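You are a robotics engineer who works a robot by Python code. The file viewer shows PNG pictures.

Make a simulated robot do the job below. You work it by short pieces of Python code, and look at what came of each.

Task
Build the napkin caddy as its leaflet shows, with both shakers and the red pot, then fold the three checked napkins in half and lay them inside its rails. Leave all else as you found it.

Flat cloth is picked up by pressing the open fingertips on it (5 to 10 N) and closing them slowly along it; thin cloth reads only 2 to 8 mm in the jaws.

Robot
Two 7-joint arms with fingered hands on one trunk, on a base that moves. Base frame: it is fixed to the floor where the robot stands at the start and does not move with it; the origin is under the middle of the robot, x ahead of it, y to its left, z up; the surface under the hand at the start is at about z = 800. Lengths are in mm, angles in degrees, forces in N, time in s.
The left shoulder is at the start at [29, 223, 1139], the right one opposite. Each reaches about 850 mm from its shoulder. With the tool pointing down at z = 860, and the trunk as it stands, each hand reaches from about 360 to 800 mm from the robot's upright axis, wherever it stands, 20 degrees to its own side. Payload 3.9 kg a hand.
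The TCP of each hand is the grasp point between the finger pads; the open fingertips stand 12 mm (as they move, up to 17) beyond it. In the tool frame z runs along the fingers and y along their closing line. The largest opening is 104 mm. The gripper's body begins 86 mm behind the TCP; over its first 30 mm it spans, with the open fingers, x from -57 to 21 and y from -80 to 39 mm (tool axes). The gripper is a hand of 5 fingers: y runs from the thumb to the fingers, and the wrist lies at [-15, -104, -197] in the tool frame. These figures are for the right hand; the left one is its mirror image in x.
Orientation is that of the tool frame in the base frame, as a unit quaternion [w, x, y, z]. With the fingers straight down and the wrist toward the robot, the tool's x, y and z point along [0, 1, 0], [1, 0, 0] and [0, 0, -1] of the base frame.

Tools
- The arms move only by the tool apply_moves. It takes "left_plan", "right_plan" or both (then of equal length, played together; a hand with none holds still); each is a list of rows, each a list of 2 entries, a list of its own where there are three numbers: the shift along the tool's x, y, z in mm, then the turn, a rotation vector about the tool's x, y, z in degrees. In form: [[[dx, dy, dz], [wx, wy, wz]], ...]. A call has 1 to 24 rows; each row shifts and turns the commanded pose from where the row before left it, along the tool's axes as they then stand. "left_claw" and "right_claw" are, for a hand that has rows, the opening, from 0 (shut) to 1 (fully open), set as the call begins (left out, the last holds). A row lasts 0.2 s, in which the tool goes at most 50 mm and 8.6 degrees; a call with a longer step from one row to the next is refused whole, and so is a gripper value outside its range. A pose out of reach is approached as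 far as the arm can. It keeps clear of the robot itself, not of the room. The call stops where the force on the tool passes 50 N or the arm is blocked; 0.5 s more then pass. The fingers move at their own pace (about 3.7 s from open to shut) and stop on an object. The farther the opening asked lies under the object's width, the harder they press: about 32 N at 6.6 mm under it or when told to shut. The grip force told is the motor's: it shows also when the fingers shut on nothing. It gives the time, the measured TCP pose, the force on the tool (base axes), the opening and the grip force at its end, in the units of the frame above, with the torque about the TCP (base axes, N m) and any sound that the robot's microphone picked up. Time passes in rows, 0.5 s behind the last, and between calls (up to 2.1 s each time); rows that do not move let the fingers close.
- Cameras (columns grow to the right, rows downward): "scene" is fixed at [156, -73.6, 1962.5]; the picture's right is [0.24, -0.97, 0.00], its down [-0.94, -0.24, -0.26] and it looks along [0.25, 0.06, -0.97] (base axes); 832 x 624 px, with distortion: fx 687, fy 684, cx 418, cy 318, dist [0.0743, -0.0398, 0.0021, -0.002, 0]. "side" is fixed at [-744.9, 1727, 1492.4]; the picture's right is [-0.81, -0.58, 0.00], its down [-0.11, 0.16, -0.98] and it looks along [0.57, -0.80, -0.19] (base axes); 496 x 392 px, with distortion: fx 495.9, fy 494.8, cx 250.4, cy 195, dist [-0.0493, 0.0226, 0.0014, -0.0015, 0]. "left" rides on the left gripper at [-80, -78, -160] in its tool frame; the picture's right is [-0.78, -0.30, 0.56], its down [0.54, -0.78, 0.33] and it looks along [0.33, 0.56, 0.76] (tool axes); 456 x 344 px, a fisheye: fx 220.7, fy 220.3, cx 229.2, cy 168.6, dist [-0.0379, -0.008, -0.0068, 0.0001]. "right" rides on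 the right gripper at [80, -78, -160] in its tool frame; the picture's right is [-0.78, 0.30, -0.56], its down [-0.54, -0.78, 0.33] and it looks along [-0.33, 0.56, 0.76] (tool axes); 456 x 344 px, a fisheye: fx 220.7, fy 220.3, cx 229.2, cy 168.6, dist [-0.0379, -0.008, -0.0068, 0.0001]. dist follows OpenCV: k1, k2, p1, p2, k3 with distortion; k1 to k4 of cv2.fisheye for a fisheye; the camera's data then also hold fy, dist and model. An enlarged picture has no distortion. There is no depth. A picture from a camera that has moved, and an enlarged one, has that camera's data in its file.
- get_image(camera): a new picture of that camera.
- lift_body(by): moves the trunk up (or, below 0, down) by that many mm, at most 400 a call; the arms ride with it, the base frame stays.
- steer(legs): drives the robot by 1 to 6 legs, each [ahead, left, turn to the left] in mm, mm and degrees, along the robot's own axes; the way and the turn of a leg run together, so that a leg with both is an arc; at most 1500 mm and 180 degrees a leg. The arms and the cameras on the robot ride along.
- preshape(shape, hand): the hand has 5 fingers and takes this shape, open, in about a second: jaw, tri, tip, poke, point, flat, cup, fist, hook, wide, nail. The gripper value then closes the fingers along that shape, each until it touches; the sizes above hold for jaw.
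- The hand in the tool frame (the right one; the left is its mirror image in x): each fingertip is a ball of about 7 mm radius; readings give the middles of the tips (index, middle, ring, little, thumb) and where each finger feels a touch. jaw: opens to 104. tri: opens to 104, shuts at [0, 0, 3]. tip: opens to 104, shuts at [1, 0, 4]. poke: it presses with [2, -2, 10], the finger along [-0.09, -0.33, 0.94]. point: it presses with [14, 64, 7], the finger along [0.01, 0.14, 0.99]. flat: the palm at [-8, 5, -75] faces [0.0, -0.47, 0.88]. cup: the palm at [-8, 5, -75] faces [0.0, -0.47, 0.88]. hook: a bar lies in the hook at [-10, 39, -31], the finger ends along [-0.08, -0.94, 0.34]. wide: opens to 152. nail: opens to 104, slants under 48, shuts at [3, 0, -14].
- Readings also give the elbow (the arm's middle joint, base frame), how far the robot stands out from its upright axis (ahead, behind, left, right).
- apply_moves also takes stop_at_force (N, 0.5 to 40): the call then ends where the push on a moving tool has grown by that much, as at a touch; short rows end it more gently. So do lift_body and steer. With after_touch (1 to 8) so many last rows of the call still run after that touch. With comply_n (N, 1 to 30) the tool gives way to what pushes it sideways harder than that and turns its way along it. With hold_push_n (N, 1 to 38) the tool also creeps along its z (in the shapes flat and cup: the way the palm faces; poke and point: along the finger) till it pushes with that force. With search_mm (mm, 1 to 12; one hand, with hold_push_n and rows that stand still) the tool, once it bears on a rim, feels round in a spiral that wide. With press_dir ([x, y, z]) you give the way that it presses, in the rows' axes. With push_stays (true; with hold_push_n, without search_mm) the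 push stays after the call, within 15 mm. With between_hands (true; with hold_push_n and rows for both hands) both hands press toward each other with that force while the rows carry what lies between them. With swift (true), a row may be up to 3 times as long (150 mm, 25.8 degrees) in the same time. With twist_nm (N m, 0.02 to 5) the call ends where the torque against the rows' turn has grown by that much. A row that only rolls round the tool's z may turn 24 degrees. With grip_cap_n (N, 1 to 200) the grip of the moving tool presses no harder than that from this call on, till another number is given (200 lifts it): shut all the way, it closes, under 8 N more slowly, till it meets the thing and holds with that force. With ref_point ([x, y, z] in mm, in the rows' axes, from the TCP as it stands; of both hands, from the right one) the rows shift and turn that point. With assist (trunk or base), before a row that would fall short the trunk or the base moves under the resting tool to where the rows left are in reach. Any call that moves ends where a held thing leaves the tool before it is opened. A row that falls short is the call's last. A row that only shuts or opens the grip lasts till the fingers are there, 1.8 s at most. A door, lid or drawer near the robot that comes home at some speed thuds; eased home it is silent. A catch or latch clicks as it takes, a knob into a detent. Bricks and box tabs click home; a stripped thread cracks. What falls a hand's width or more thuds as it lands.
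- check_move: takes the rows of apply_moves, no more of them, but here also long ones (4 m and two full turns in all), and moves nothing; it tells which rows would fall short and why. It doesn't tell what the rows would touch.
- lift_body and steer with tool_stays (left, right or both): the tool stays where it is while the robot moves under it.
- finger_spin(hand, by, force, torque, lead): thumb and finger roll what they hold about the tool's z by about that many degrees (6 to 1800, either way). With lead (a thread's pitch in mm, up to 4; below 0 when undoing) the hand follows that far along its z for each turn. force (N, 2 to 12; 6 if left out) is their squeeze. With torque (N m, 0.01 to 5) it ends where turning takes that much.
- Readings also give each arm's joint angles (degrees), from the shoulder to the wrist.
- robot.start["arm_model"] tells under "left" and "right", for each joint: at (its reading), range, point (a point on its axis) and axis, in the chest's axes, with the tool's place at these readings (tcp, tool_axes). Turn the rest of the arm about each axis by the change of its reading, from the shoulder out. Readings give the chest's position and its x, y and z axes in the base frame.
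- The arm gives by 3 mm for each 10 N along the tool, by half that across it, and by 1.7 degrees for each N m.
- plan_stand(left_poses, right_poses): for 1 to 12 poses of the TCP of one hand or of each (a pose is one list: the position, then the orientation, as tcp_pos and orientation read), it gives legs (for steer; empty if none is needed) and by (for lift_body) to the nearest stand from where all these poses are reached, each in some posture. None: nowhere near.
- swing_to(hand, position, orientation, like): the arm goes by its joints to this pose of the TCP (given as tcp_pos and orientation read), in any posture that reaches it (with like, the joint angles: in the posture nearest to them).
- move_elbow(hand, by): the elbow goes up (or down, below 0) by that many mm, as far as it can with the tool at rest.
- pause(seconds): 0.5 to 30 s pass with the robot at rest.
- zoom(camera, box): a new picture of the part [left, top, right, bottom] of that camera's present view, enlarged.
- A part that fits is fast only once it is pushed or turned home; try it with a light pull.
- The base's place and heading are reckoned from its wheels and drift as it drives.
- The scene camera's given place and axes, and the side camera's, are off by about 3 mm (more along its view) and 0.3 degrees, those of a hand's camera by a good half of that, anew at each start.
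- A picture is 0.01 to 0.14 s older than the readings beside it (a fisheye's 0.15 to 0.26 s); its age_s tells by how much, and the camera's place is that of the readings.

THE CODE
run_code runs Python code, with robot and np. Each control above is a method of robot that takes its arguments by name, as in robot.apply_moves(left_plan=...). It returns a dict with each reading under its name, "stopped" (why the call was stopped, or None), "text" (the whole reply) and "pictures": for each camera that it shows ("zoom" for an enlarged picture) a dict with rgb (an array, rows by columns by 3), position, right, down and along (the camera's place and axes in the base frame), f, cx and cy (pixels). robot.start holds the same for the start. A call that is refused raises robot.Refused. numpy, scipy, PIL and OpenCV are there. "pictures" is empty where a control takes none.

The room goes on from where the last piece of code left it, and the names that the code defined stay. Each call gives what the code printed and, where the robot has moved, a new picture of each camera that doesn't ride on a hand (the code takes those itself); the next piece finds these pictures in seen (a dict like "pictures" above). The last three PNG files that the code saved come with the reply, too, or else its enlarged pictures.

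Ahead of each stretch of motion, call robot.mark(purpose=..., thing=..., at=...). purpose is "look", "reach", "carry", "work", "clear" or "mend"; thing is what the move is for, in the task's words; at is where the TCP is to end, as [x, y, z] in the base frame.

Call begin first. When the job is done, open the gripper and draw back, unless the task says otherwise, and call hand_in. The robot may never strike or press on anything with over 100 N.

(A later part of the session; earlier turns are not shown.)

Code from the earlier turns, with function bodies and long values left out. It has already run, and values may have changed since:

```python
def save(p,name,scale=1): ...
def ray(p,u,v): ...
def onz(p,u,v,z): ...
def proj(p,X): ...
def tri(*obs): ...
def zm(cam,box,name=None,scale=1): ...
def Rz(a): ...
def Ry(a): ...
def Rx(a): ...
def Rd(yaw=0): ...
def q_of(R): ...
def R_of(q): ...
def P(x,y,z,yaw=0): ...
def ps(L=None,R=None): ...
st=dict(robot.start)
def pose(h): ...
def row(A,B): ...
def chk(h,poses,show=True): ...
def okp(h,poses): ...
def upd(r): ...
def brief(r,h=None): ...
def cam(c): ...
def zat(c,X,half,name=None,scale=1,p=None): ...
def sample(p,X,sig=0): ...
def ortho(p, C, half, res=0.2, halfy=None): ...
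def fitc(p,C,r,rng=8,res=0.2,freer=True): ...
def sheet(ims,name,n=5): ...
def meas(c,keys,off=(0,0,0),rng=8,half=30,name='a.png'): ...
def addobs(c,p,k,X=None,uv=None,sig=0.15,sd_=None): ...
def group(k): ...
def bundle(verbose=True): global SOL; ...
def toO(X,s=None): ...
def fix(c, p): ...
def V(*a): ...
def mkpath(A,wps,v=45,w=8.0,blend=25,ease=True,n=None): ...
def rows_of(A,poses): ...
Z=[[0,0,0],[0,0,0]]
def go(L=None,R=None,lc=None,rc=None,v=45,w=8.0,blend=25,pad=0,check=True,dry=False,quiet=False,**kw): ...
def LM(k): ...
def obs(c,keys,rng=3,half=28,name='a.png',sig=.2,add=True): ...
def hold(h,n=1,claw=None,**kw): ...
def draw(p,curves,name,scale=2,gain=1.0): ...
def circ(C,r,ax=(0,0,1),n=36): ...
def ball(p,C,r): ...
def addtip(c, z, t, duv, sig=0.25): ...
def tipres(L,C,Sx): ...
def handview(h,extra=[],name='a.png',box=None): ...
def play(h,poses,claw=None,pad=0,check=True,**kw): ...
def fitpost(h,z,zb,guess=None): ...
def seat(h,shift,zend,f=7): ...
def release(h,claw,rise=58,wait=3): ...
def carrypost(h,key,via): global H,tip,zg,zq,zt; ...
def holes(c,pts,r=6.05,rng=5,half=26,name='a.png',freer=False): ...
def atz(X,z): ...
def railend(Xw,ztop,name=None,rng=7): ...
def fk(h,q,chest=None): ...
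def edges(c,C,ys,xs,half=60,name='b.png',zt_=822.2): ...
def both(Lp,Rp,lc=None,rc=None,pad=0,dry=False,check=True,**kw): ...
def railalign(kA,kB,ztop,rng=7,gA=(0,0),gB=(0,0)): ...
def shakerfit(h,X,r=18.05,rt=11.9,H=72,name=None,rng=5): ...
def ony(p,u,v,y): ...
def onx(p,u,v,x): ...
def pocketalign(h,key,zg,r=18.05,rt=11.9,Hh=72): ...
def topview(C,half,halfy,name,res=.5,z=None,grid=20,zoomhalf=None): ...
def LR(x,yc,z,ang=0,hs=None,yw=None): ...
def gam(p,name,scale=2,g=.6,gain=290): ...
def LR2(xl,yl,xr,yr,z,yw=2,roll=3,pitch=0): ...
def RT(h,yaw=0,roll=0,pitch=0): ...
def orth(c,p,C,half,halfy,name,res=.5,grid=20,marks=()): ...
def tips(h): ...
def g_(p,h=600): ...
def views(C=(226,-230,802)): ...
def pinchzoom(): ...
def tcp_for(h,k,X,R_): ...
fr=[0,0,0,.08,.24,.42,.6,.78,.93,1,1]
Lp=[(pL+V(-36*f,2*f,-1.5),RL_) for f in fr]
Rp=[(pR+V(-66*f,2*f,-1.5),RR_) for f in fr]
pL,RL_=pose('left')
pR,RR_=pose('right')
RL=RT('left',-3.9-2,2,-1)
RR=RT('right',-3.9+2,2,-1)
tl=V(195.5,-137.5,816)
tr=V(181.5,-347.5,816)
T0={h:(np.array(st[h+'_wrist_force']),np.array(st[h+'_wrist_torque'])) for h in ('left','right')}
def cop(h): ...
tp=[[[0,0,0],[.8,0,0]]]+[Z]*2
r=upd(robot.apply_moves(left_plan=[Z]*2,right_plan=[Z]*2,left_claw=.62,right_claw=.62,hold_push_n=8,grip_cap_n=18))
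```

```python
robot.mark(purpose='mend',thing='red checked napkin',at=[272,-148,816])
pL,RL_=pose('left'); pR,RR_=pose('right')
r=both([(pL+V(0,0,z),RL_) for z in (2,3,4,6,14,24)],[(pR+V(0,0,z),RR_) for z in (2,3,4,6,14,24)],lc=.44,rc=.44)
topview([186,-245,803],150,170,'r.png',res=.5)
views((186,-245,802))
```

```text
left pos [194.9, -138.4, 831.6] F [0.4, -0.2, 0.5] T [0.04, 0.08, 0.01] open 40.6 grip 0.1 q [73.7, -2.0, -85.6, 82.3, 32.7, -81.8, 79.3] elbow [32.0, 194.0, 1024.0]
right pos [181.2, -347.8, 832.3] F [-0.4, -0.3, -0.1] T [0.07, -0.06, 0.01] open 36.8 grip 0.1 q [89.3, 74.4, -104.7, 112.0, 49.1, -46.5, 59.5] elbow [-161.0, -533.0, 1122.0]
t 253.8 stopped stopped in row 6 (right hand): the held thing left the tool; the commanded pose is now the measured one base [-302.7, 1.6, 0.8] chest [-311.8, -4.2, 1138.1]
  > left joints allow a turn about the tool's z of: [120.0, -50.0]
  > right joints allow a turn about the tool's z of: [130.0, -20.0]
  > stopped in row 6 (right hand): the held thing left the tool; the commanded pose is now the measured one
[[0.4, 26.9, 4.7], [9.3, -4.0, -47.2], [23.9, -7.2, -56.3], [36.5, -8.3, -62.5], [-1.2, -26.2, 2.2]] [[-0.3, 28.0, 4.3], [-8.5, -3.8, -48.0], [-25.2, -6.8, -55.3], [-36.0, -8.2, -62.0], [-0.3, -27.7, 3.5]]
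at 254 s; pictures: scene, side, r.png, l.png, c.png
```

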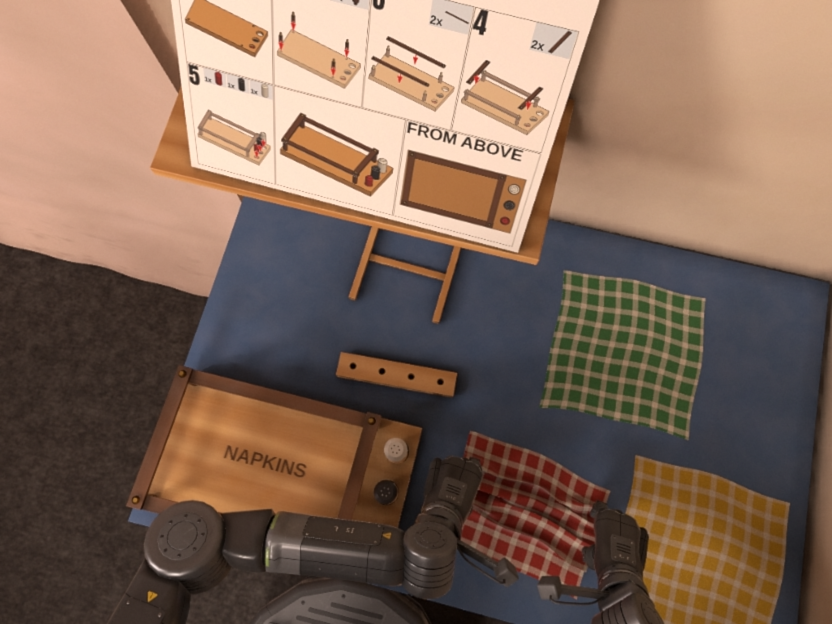

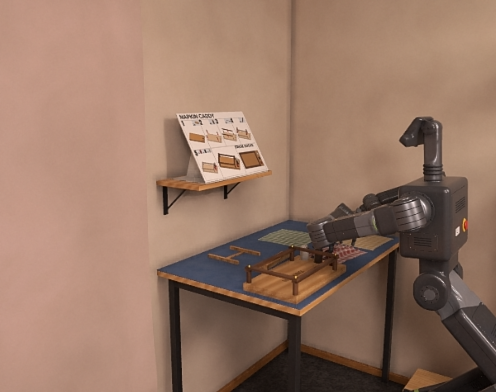

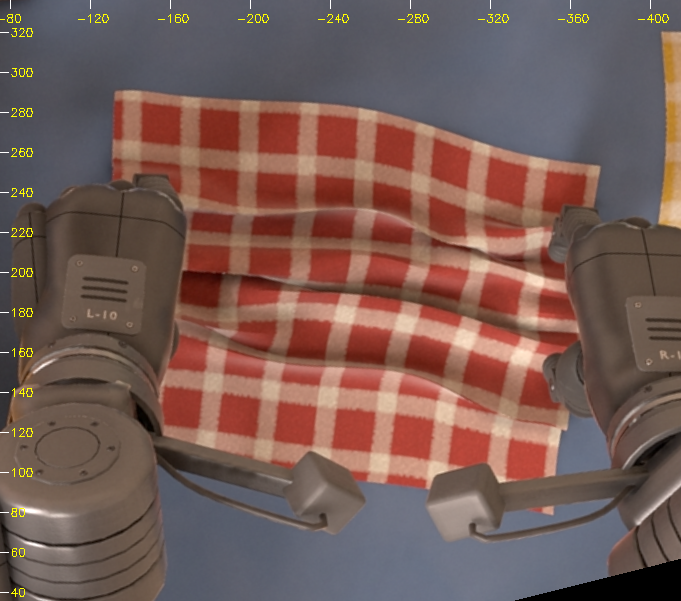

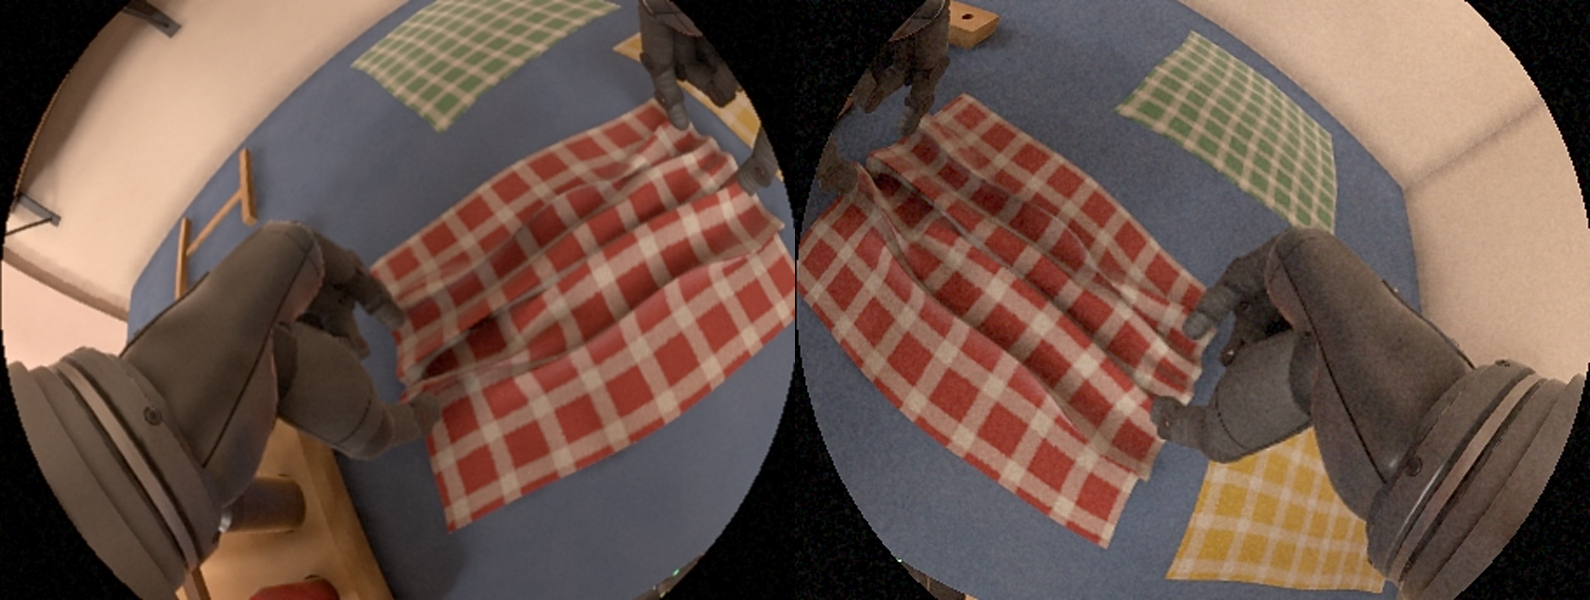

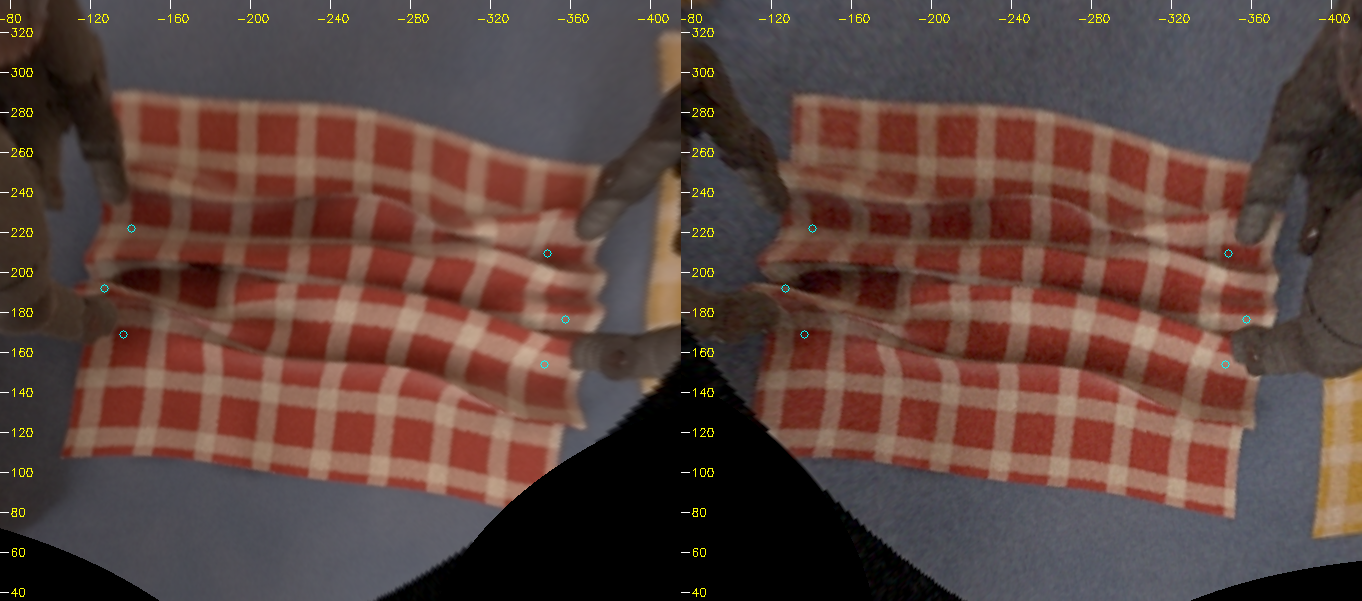

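```python
pL,RL_=pose('left'); pR,RR_=pose('right')
RL=RT('left',-9.8-2,2,-.7); RR=RT('right',-9.8+2,2,0)
tl=V(275,-149,817); tr=V(239,-355,817)
robot.mark(purpose='reach',thing='red checked napkin',at=[275,-149,812])
r=go(L=[(pL+V(10,0,7),RL_),(tl+V(-4,0,20),RL),(tl,RL)],R=[(pR+V(8,0,7),RR_),(tr+V(-4,0,20),RR),(tr,RR)],v=20,blend=8,pad=1)
print(np.round(tips('left'),1),np.round(tips('right'),1))
T0={h:(np.array(st[h+'_wrist_force']),np.array(st[h+'_wrist_torque'])) for h in ('left','right')}
r=upd(robot.apply_moves(left_plan=[Z]*6,right_plan=[Z]*6,hold_push_n=7));brief(r)
print(np.round(tips('left'),1),np.round(tips('right'),1),cop('left'),cop('right'))
views((200,-245,802)); pinchzoom()
```

```text
left pos [275.1, -149.1, 817.4] F [0.4, 0.1, 0.2] T [0.0, 0.07, 0.0] open 45.2 grip 0.1 q [76.8, -7.4, -86.8, 59.1, 40.1, -64.2, 64.0] elbow [33.0, 163.0, 1042.0]
right pos [239.3, -355.4, 816.5] F [-0.1, -0.5, 0.1] T [0.09, -0.01, 0.04] open 43.8 grip 0.0 q [87.3, 64.9, -103.2, 98.5, 51.4, -46.9, 61.4] elbow [-112.0, -511.0, 1114.0]
t 255.7 stopped None base [-302.7, 1.6, 0.8] chest [-311.2, -4.3, 1138.6]
  > left joints allow a turn about the tool's z of: [70.0, -30.0]
  > right joints allow a turn about the tool's z of: [160.0, -20.0]
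[[ 304.3 -155.3  813.5]
 [ 273.  -137.8  863.5]
 [ 244.8 -142.4  813.9]] [[ 268.5 -358.7  812.3]
 [ 233.7 -365.5  863.1]
 [ 208.7 -351.3  813.6]]
left pos [275.0, -149.7, 812.4] F [0.8, -0.4, 8.4] T [0.12, 0.34, 0.02] open 44.9 grip 0.0 q [76.2, -7.9, -86.7, 57.5, 40.4, -63.1, 62.6] elbow [32.0, 160.0, 1040.0]
right pos [240.0, -354.1, 812.9] F [-0.2, -1.3, 8.0] T [0.1, 0.24, 0.06] open 46.1 grip 0.1 q [86.6, 64.3, -103.0, 97.8, 50.8, -46.3, 61.8] elbow [-110.0, -509.0, 1111.0]
t 257.4 stopped None base [-302.7, 1.6, 0.8] chest [-313.1, -3.6, 1138.7]
  > left joints allow a turn about the tool's z of: [70.0, -30.0]
  > right joints allow a turn about the tool's z of: [160.0, -20.0]
[[ 304.1 -156.2  808.3]
 [ 273.3 -138.4  858.5]
 [ 245.3 -143.5  809.6]] [[ 270.8 -358.6  809.6]
 [ 234.2 -364.3  859.5]
 [ 208.9 -351.2  809.8]] (np.float64(8.2), np.float64(-33.4)) (np.float64(7.9), np.float64(-31.5))
at 257 s; pictures: scene, side, l.png, c.png, r.png
```

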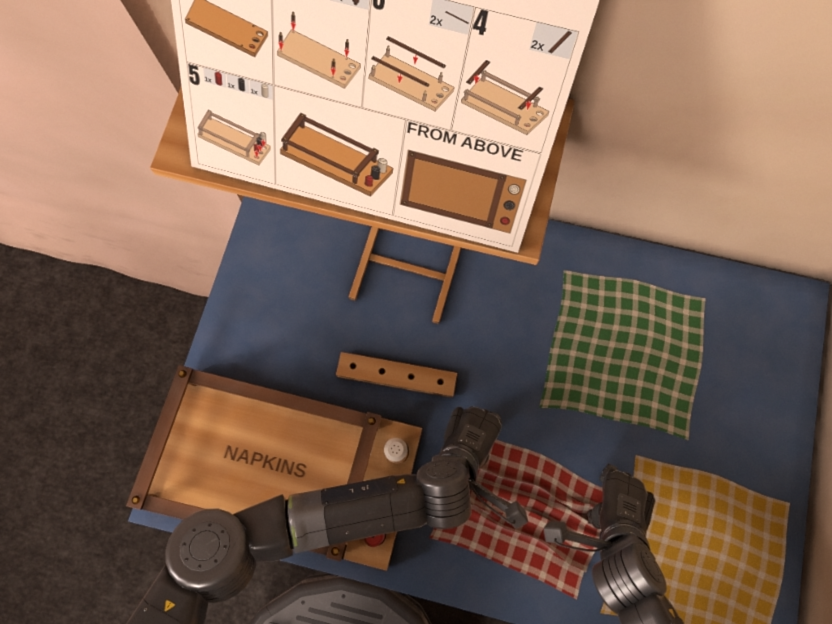

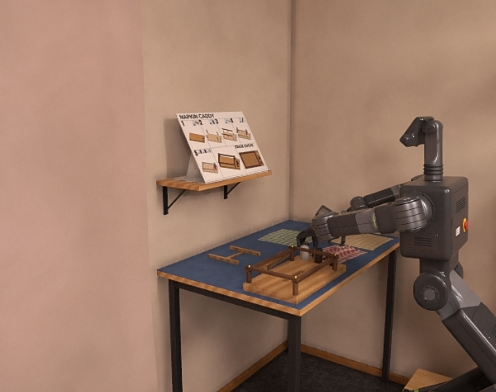

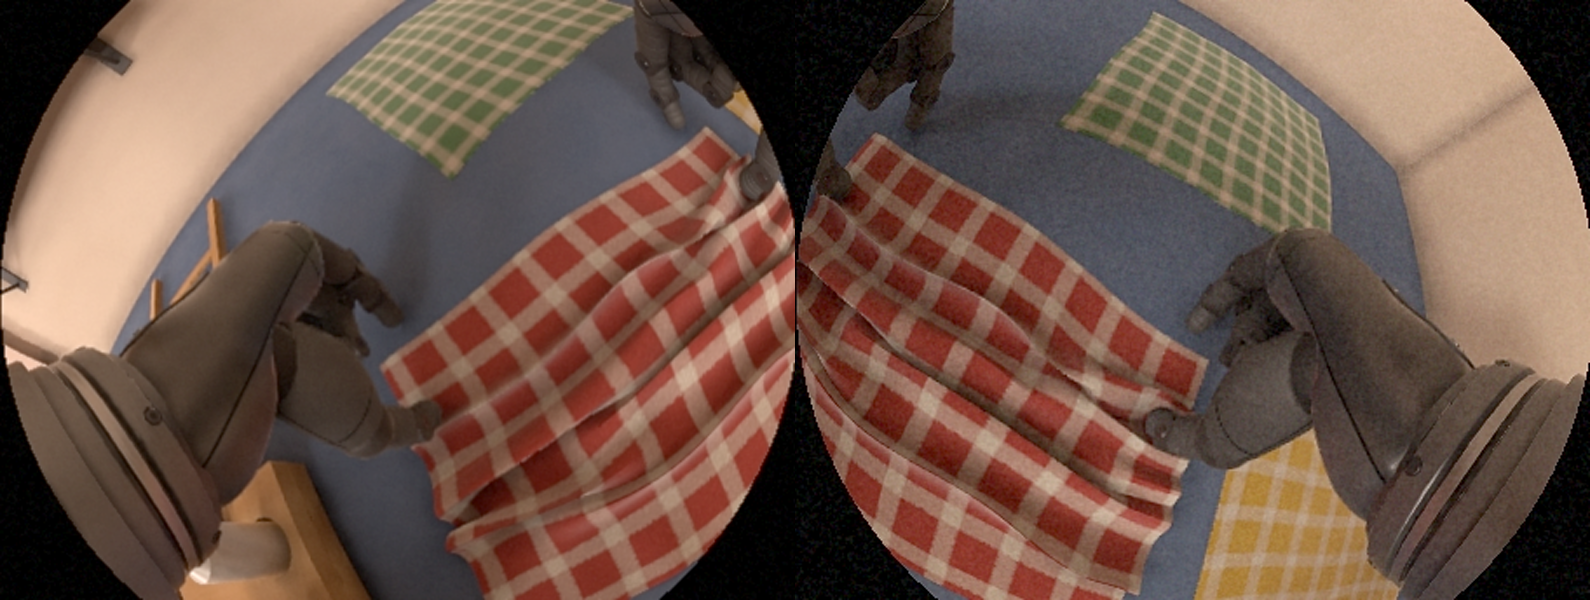

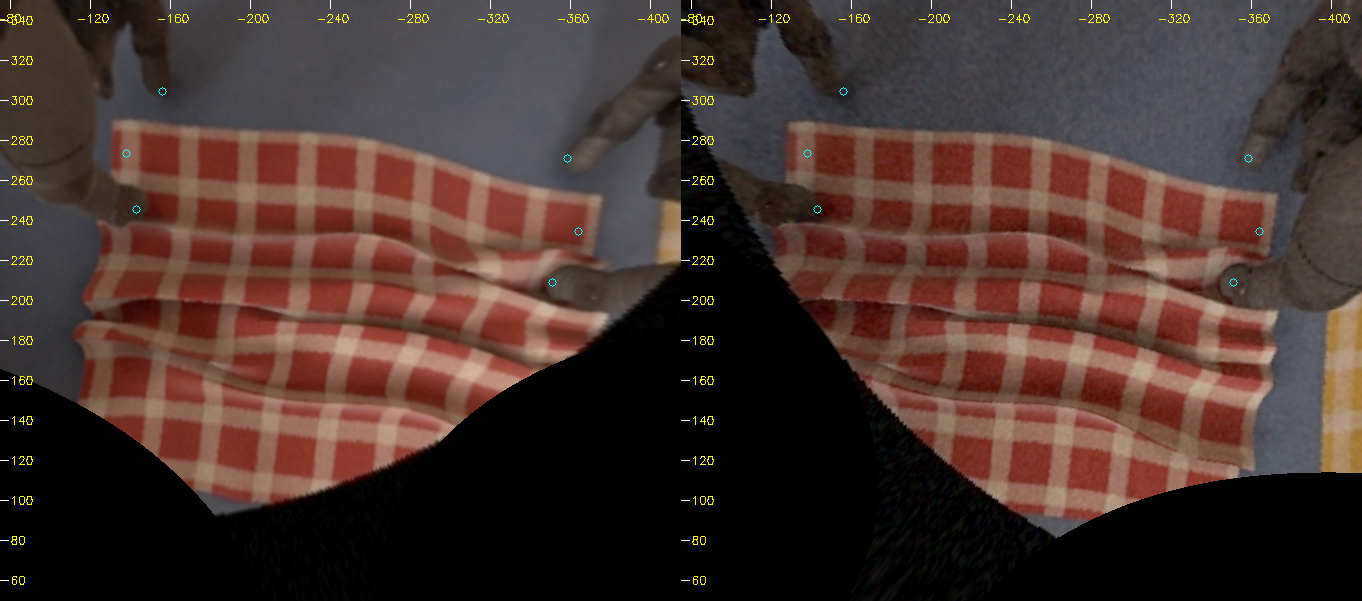

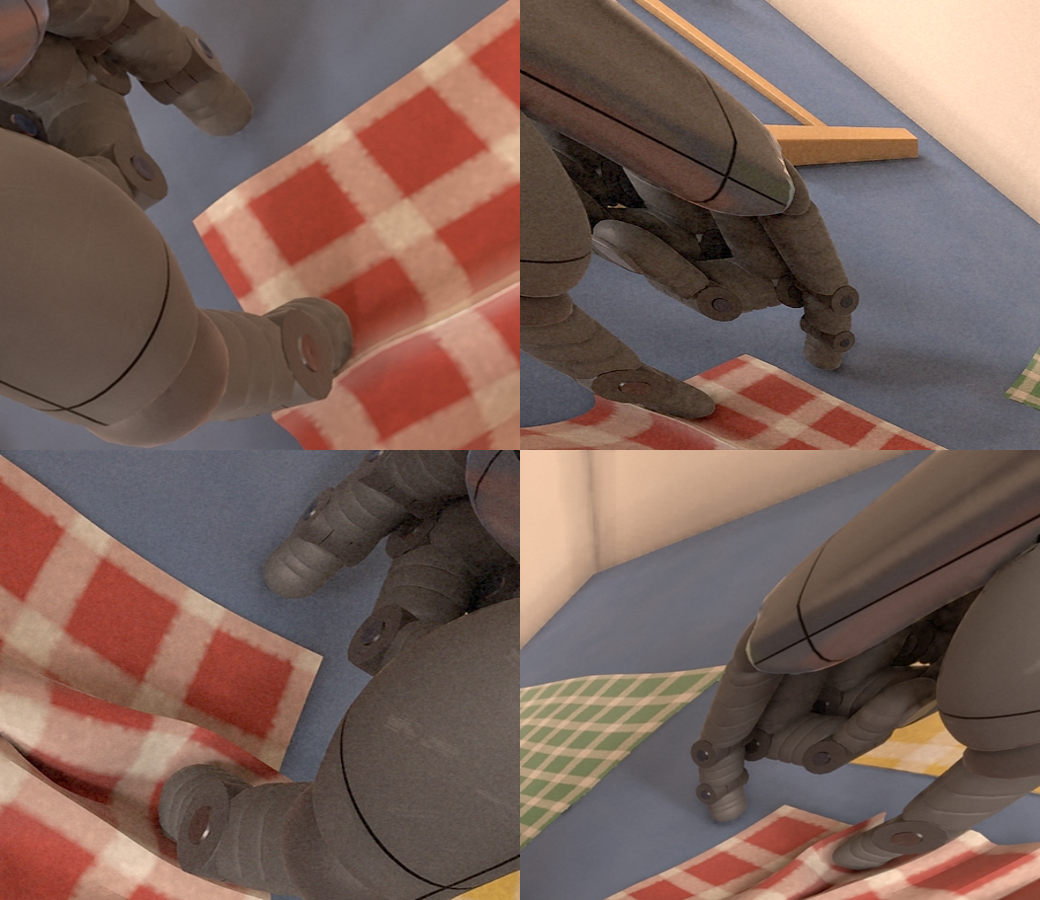

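```python
r=upd(robot.apply_moves(left_plan=[[[0,0,0],[2.2,0,0]]]+[Z]*3,right_plan=[[[0,0,0],[3.2,0,0]]]+[Z]*3,hold_push_n=7))
print(np.round(tips('left'),1),np.round(tips('right'),1),cop('left'),cop('right'))
```

```text
[[ 303.9 -154.9  807.4]
 [ 275.1 -138.   858.5]
 [ 245.4 -143.1  809.6]] [[ 270.8 -358.   808.4]
 [ 237.4 -364.6  861. ]
 [ 211.  -350.3  812.4]] (np.float64(6.9), np.float64(29.9)) (np.float64(7.7), np.float64(36.6))
at 259 s; pictures: scene, side
```

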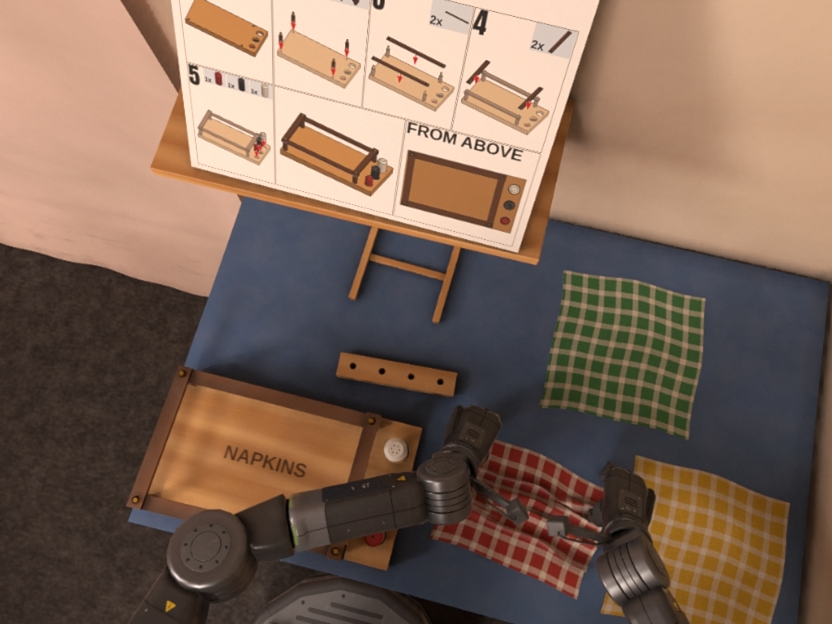

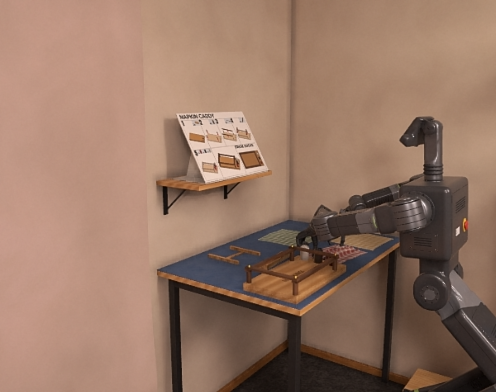

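```python
r=upd(robot.apply_moves(left_plan=[[[0,0,0],[-1.0,0,0]]]+[Z]*2,right_plan=[[[0,0,0],[-2.2,0,0]]]+[Z]*2,hold_push_n=7))
print(np.round(tips('left'),1),np.round(tips('right'),1),cop('left'),cop('right'))
c1,c2=cop('left')[1],cop('right')[1]
if c1<18 and c2<18:
    r=upd(robot.apply_moves(left_plan=[Z]*3,right_plan=[Z]*3,left_claw=0,right_claw=0,hold_push_n=7,grip_cap_n=15));brief(r)
    print(np.round(tips('left'),1),np.round(tips('right'),1),cop('left'),cop('right'))
    print(r['left_fingertips'],r['right_fingertips'])
views((200,-245,802)); pinchzoom()
```

```text
[[ 305.9 -156.1  807.5]
 [ 274.8 -138.3  857.9]
 [ 245.2 -143.4  809. ]] [[ 270.6 -358.   807.7]
 [ 235.5 -364.1  859.3]
 [ 210.7 -350.   809.8]] (np.float64(7.1), np.float64(-9.7)) (np.float64(4.0), np.float64(42.5))
at 260 s; pictures: scene, side, l.png, c.png, r.png
```

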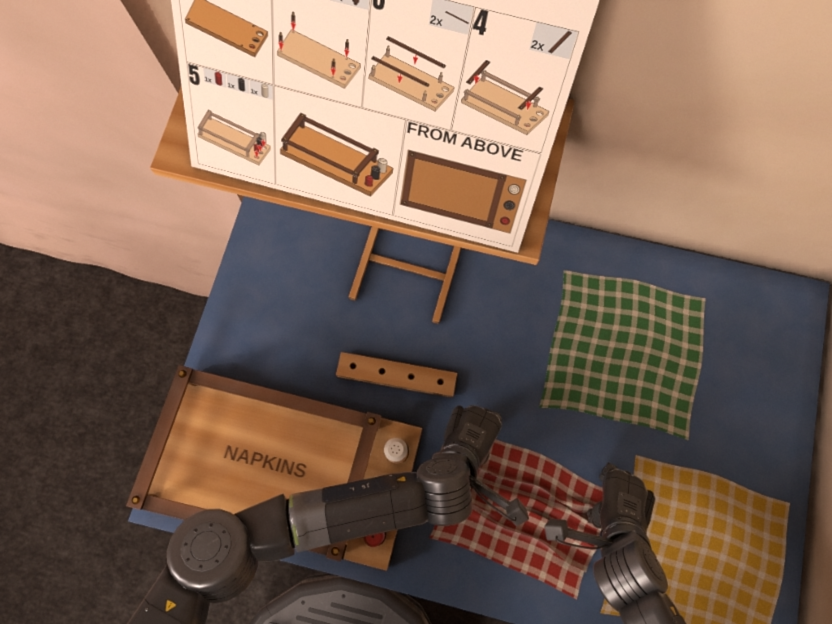

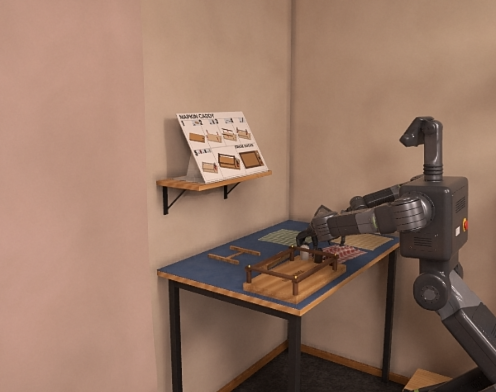

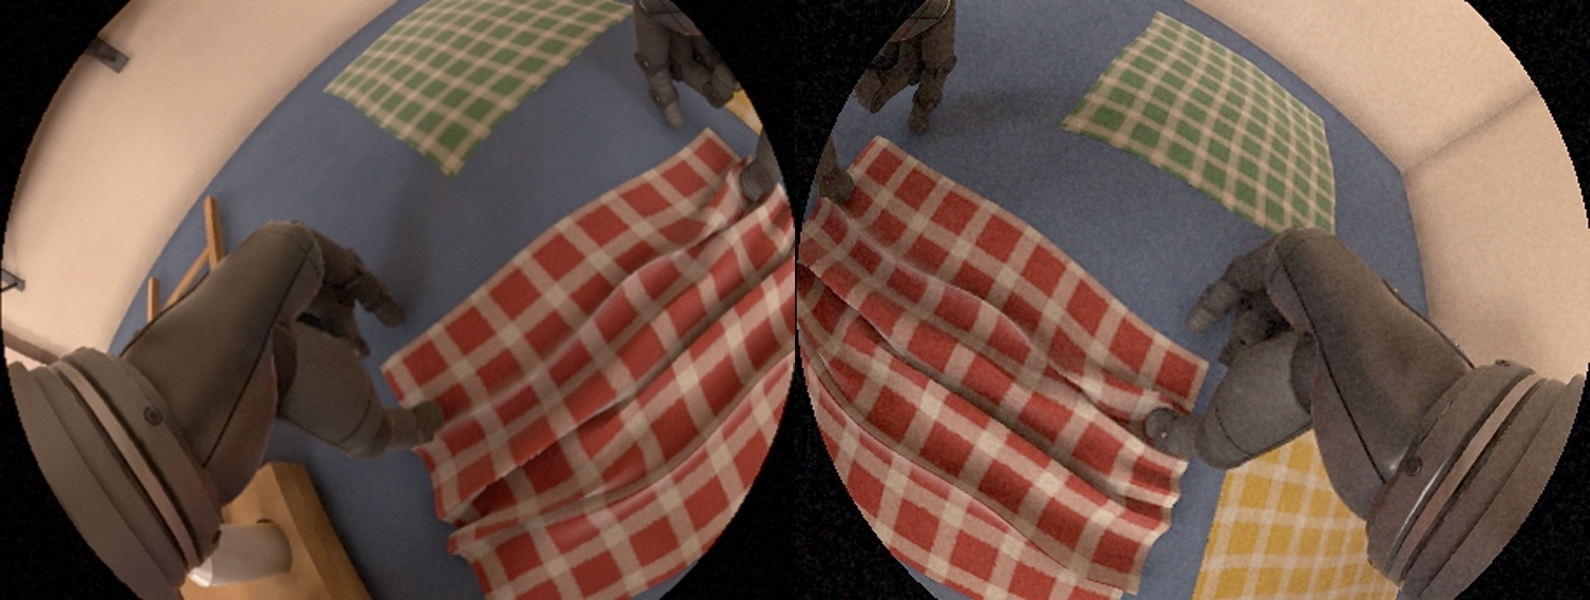

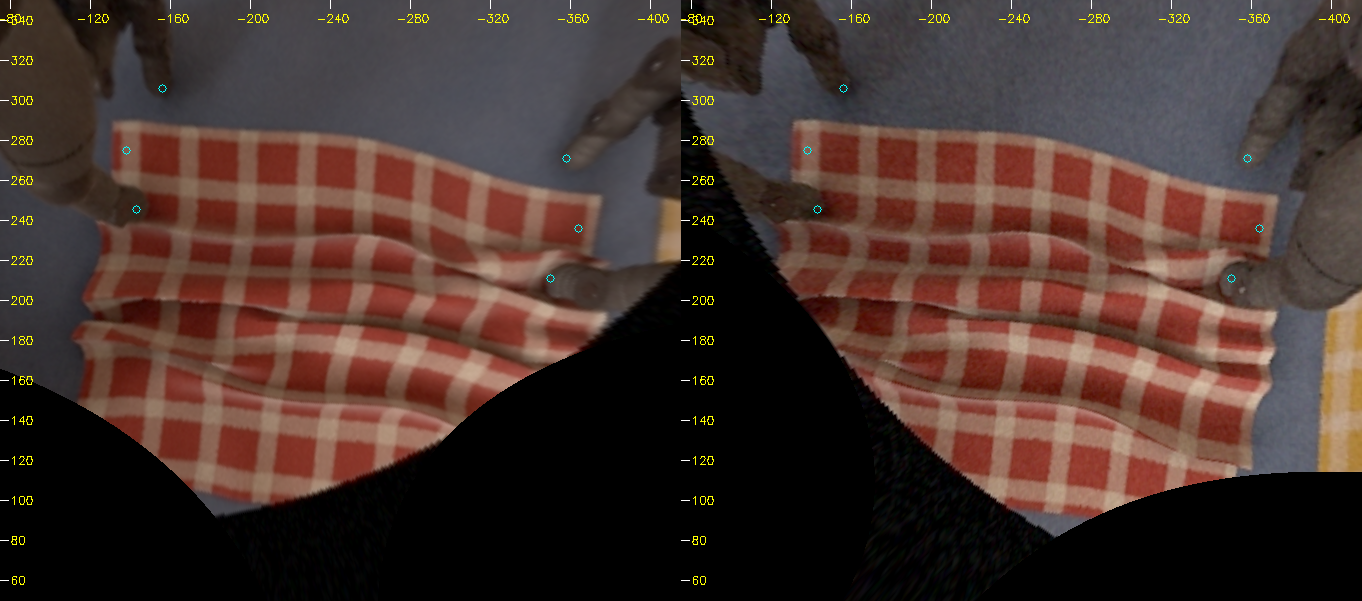

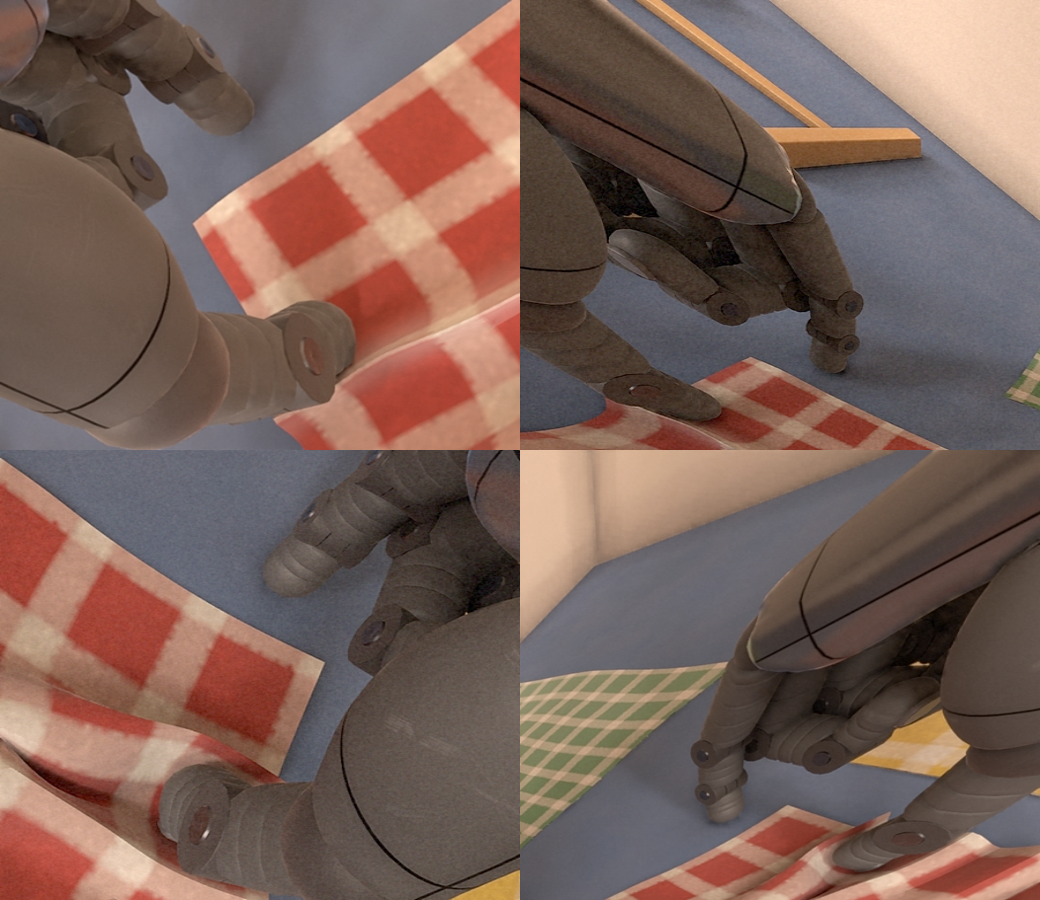

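```python
r=upd(robot.apply_moves(left_plan=[Z]*3,right_plan=[[[0,0,0],[-.5,0,0]]]+[Z]*2,hold_push_n=7))
print(np.round(tips('left'),1),np.round(tips('right'),1),cop('left'),cop('right'))
r=upd(robot.apply_moves(left_plan=[Z]*3,right_plan=[Z]*3,left_claw=0,right_claw=0,hold_push_n=7,grip_cap_n=15));brief(r)
print(np.round(tips('left'),1),np.round(tips('right'),1),cop('left'),cop('right'))
print(r['left_fingertips'],r['right_fingertips'])
views((200,-245,802)); pinchzoom()
```

```text
[[ 303.9 -155.7  808.3]
 [ 273.6 -138.8  858.3]
 [ 245.3 -144.1  809. ]] [[ 271.1 -357.5  808.2]
 [ 235.1 -364.2  859.7]
 [ 210.7 -350.   810.1]] (np.float64(7.5), np.float64(23.1)) (np.float64(7.5), np.float64(10.8))
left pos [274.6, -151.2, 812.2] F [0.1, -2.4, 6.8] T [0.02, 0.1, 0.03] open 0.0 grip 15.1 q [76.2, -8.4, -86.1, 56.6, 41.4, -63.2, 61.6] elbow [31.0, 158.0, 1040.0]
right pos [240.0, -353.1, 812.4] F [-1.1, 1.6, 5.3] T [0.08, -0.03, -0.01] open 0.0 grip 15.5 q [86.3, 64.3, -102.7, 97.6, 51.5, -46.3, 61.5] elbow [-110.0, -509.0, 1110.9]
t 264.8 stopped None base [-302.7, 1.6, 0.8] chest [-312.7, -3.7, 1138.7]
  > left joints allow a turn about the tool's z of: [70.0, -30.0]
  > right joints allow a turn about the tool's z of: [160.0, -20.0]
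[[ 277.7 -154.3  808.2]
 [ 275.2 -140.   871. ]
 [ 271.5 -148.   808.4]] [[ 237.6 -349.7  810.2]
 [ 235.8 -364.   870. ]
 [ 237.8 -358.9  811.1]] (np.float64(6.6), np.float64(-4.1)) (np.float64(5.2), np.float64(5.8))
[[-2.2, 3.7, 4.1], [8.7, -2.2, -59.2], [25.3, -4.8, -65.3], [36.5, -4.7, -69.8], [2.6, -3.7, 3.7]] [[2.9, -2.8, 2.3], [-8.9, -3.0, -58.0], [-24.6, -5.7, -65.6], [-36.8, -6.1, -70.0], [-6.1, -1.4, 1.1]]
at 265 s; pictures: scene, side, l.png, c.png, r.png
```

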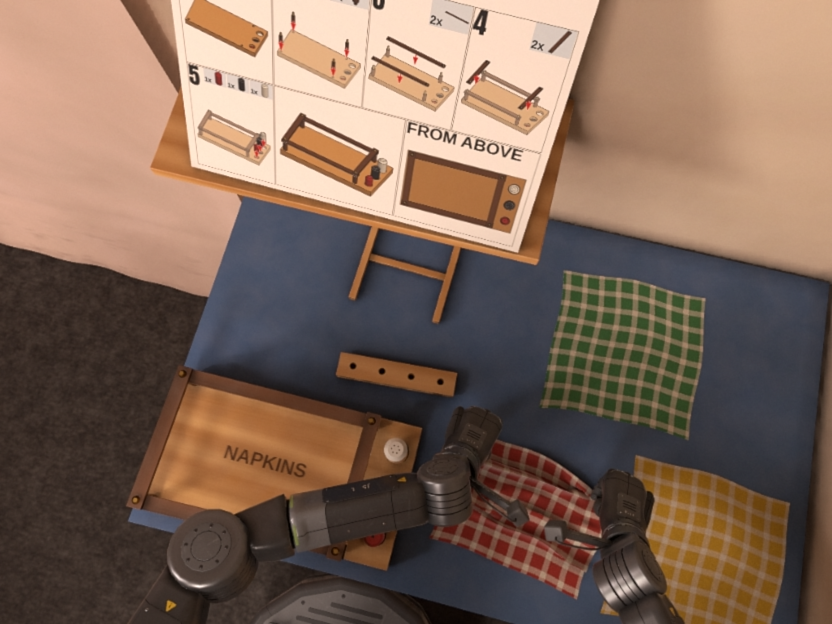

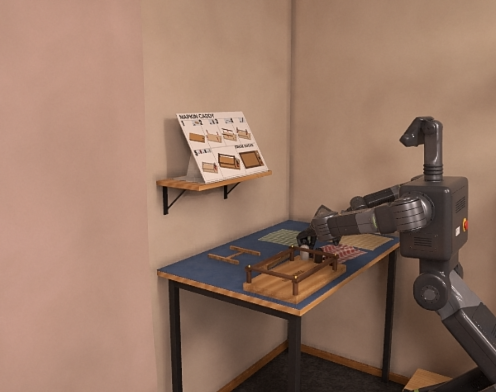

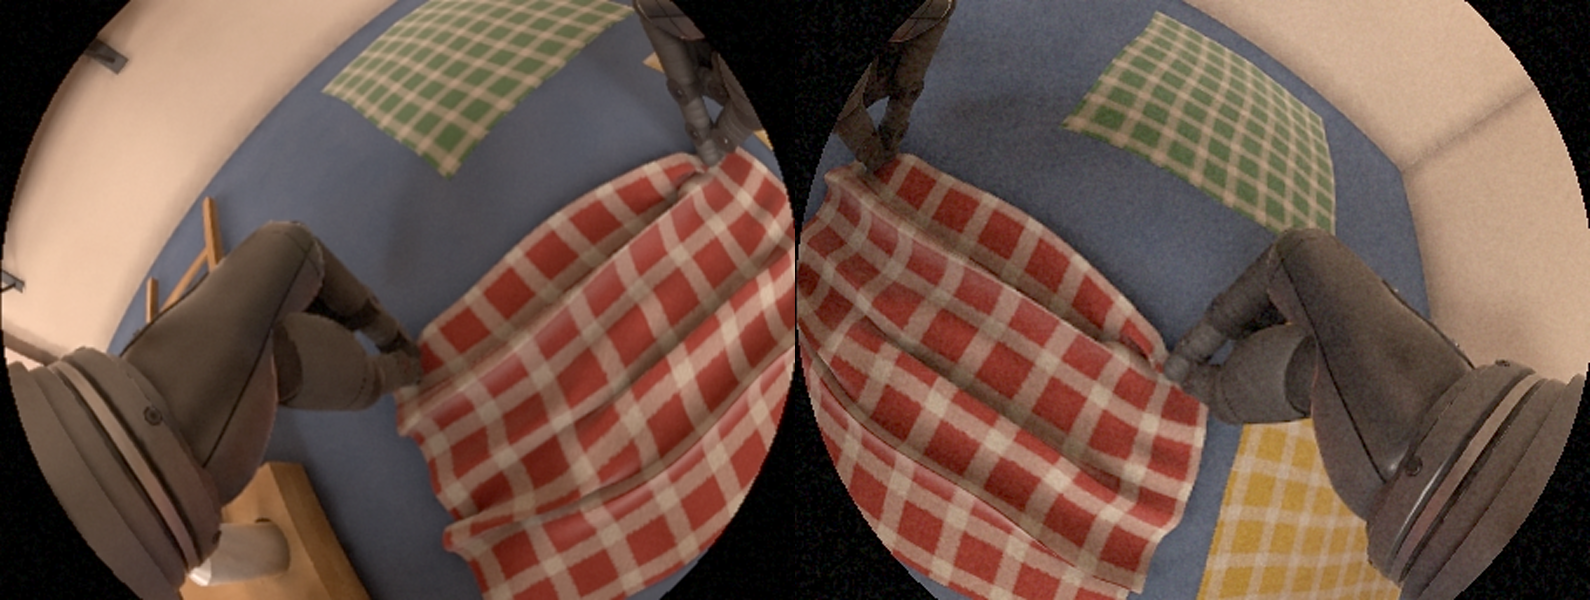

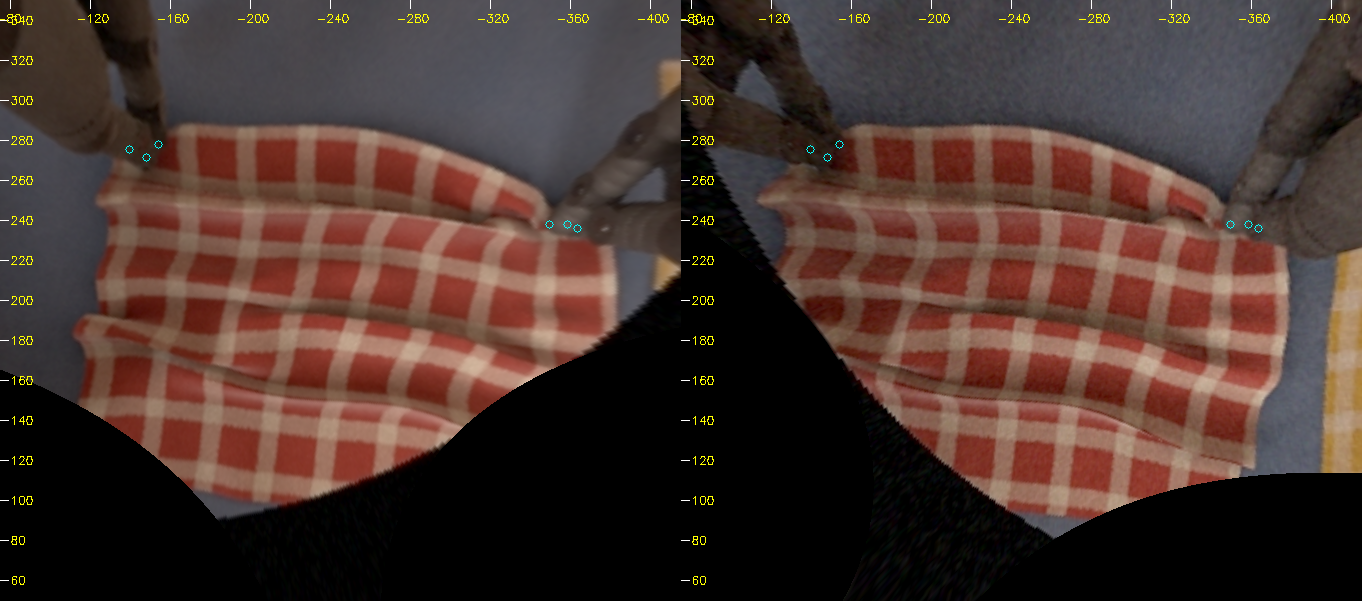

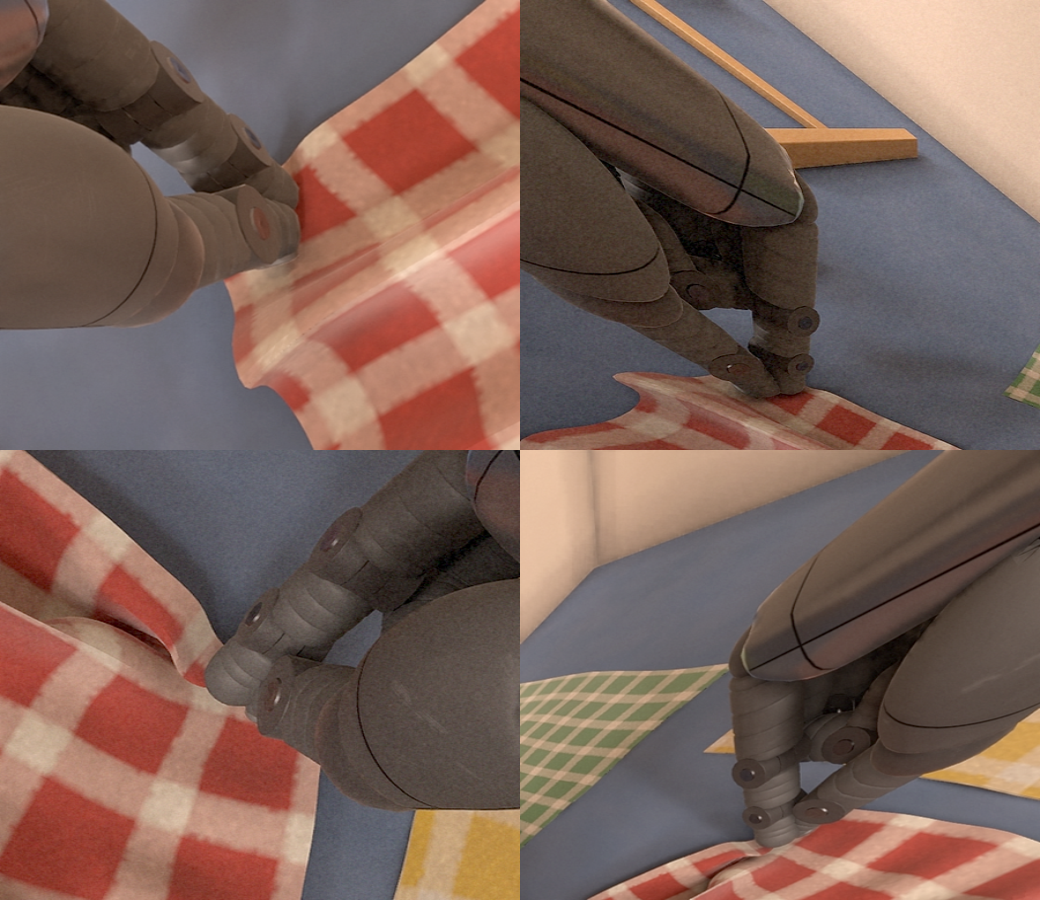

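```python
robot.mark(purpose='carry',thing='red checked napkin',at=[275,-151,836])
pL,RL_=pose('left'); pR,RR_=pose('right')
r=both([(pL+V(0,0,z),RL_) for z in (4,10,18,26)],[(pR+V(0,0,z),RR_) for z in (4,10,18,26)],pad=2)
views((200,-245,802)); pinchzoom()
```

```text
left pos [275.0, -149.6, 834.1] F [0.5, -0.3, 0.0] T [0.04, 0.07, 0.01] open 0.0 grip 3.3 q [77.9, -7.5, -84.6, 59.1, 42.4, -66.1, 61.2] elbow [35.0, 163.0, 1049.0]
right pos [239.4, -354.3, 835.2] F [-0.4, -0.3, -0.1] T [0.07, -0.07, 0.01] open 0.0 grip 2.8 q [88.6, 65.6, -101.3, 99.5, 54.1, -49.3, 59.3] elbow [-115.0, -513.0, 1118.0]
t 266.7 stopped None base [-302.7, 1.6, 0.8] chest [-311.2, -4.3, 1138.6]
  > left joints allow a turn about the tool's z of: [70.0, -30.0]
  > right joints allow a turn about the tool's z of: [160.0, -130.0]
[[-2.8, 3.8, 3.9], [7.9, -3.6, -53.9], [25.2, -5.8, -62.2], [37.1, -7.6, -67.3], [1.9, -8.5, 3.9]] [[4.0, -3.9, 2.0], [-9.3, -4.4, -51.6], [-24.7, -6.8, -58.7], [-36.6, -8.3, -65.1], [-7.0, 0.6, 0.9]]
at 277 s; pictures: scene, side, l.png, c.png, r.png
```

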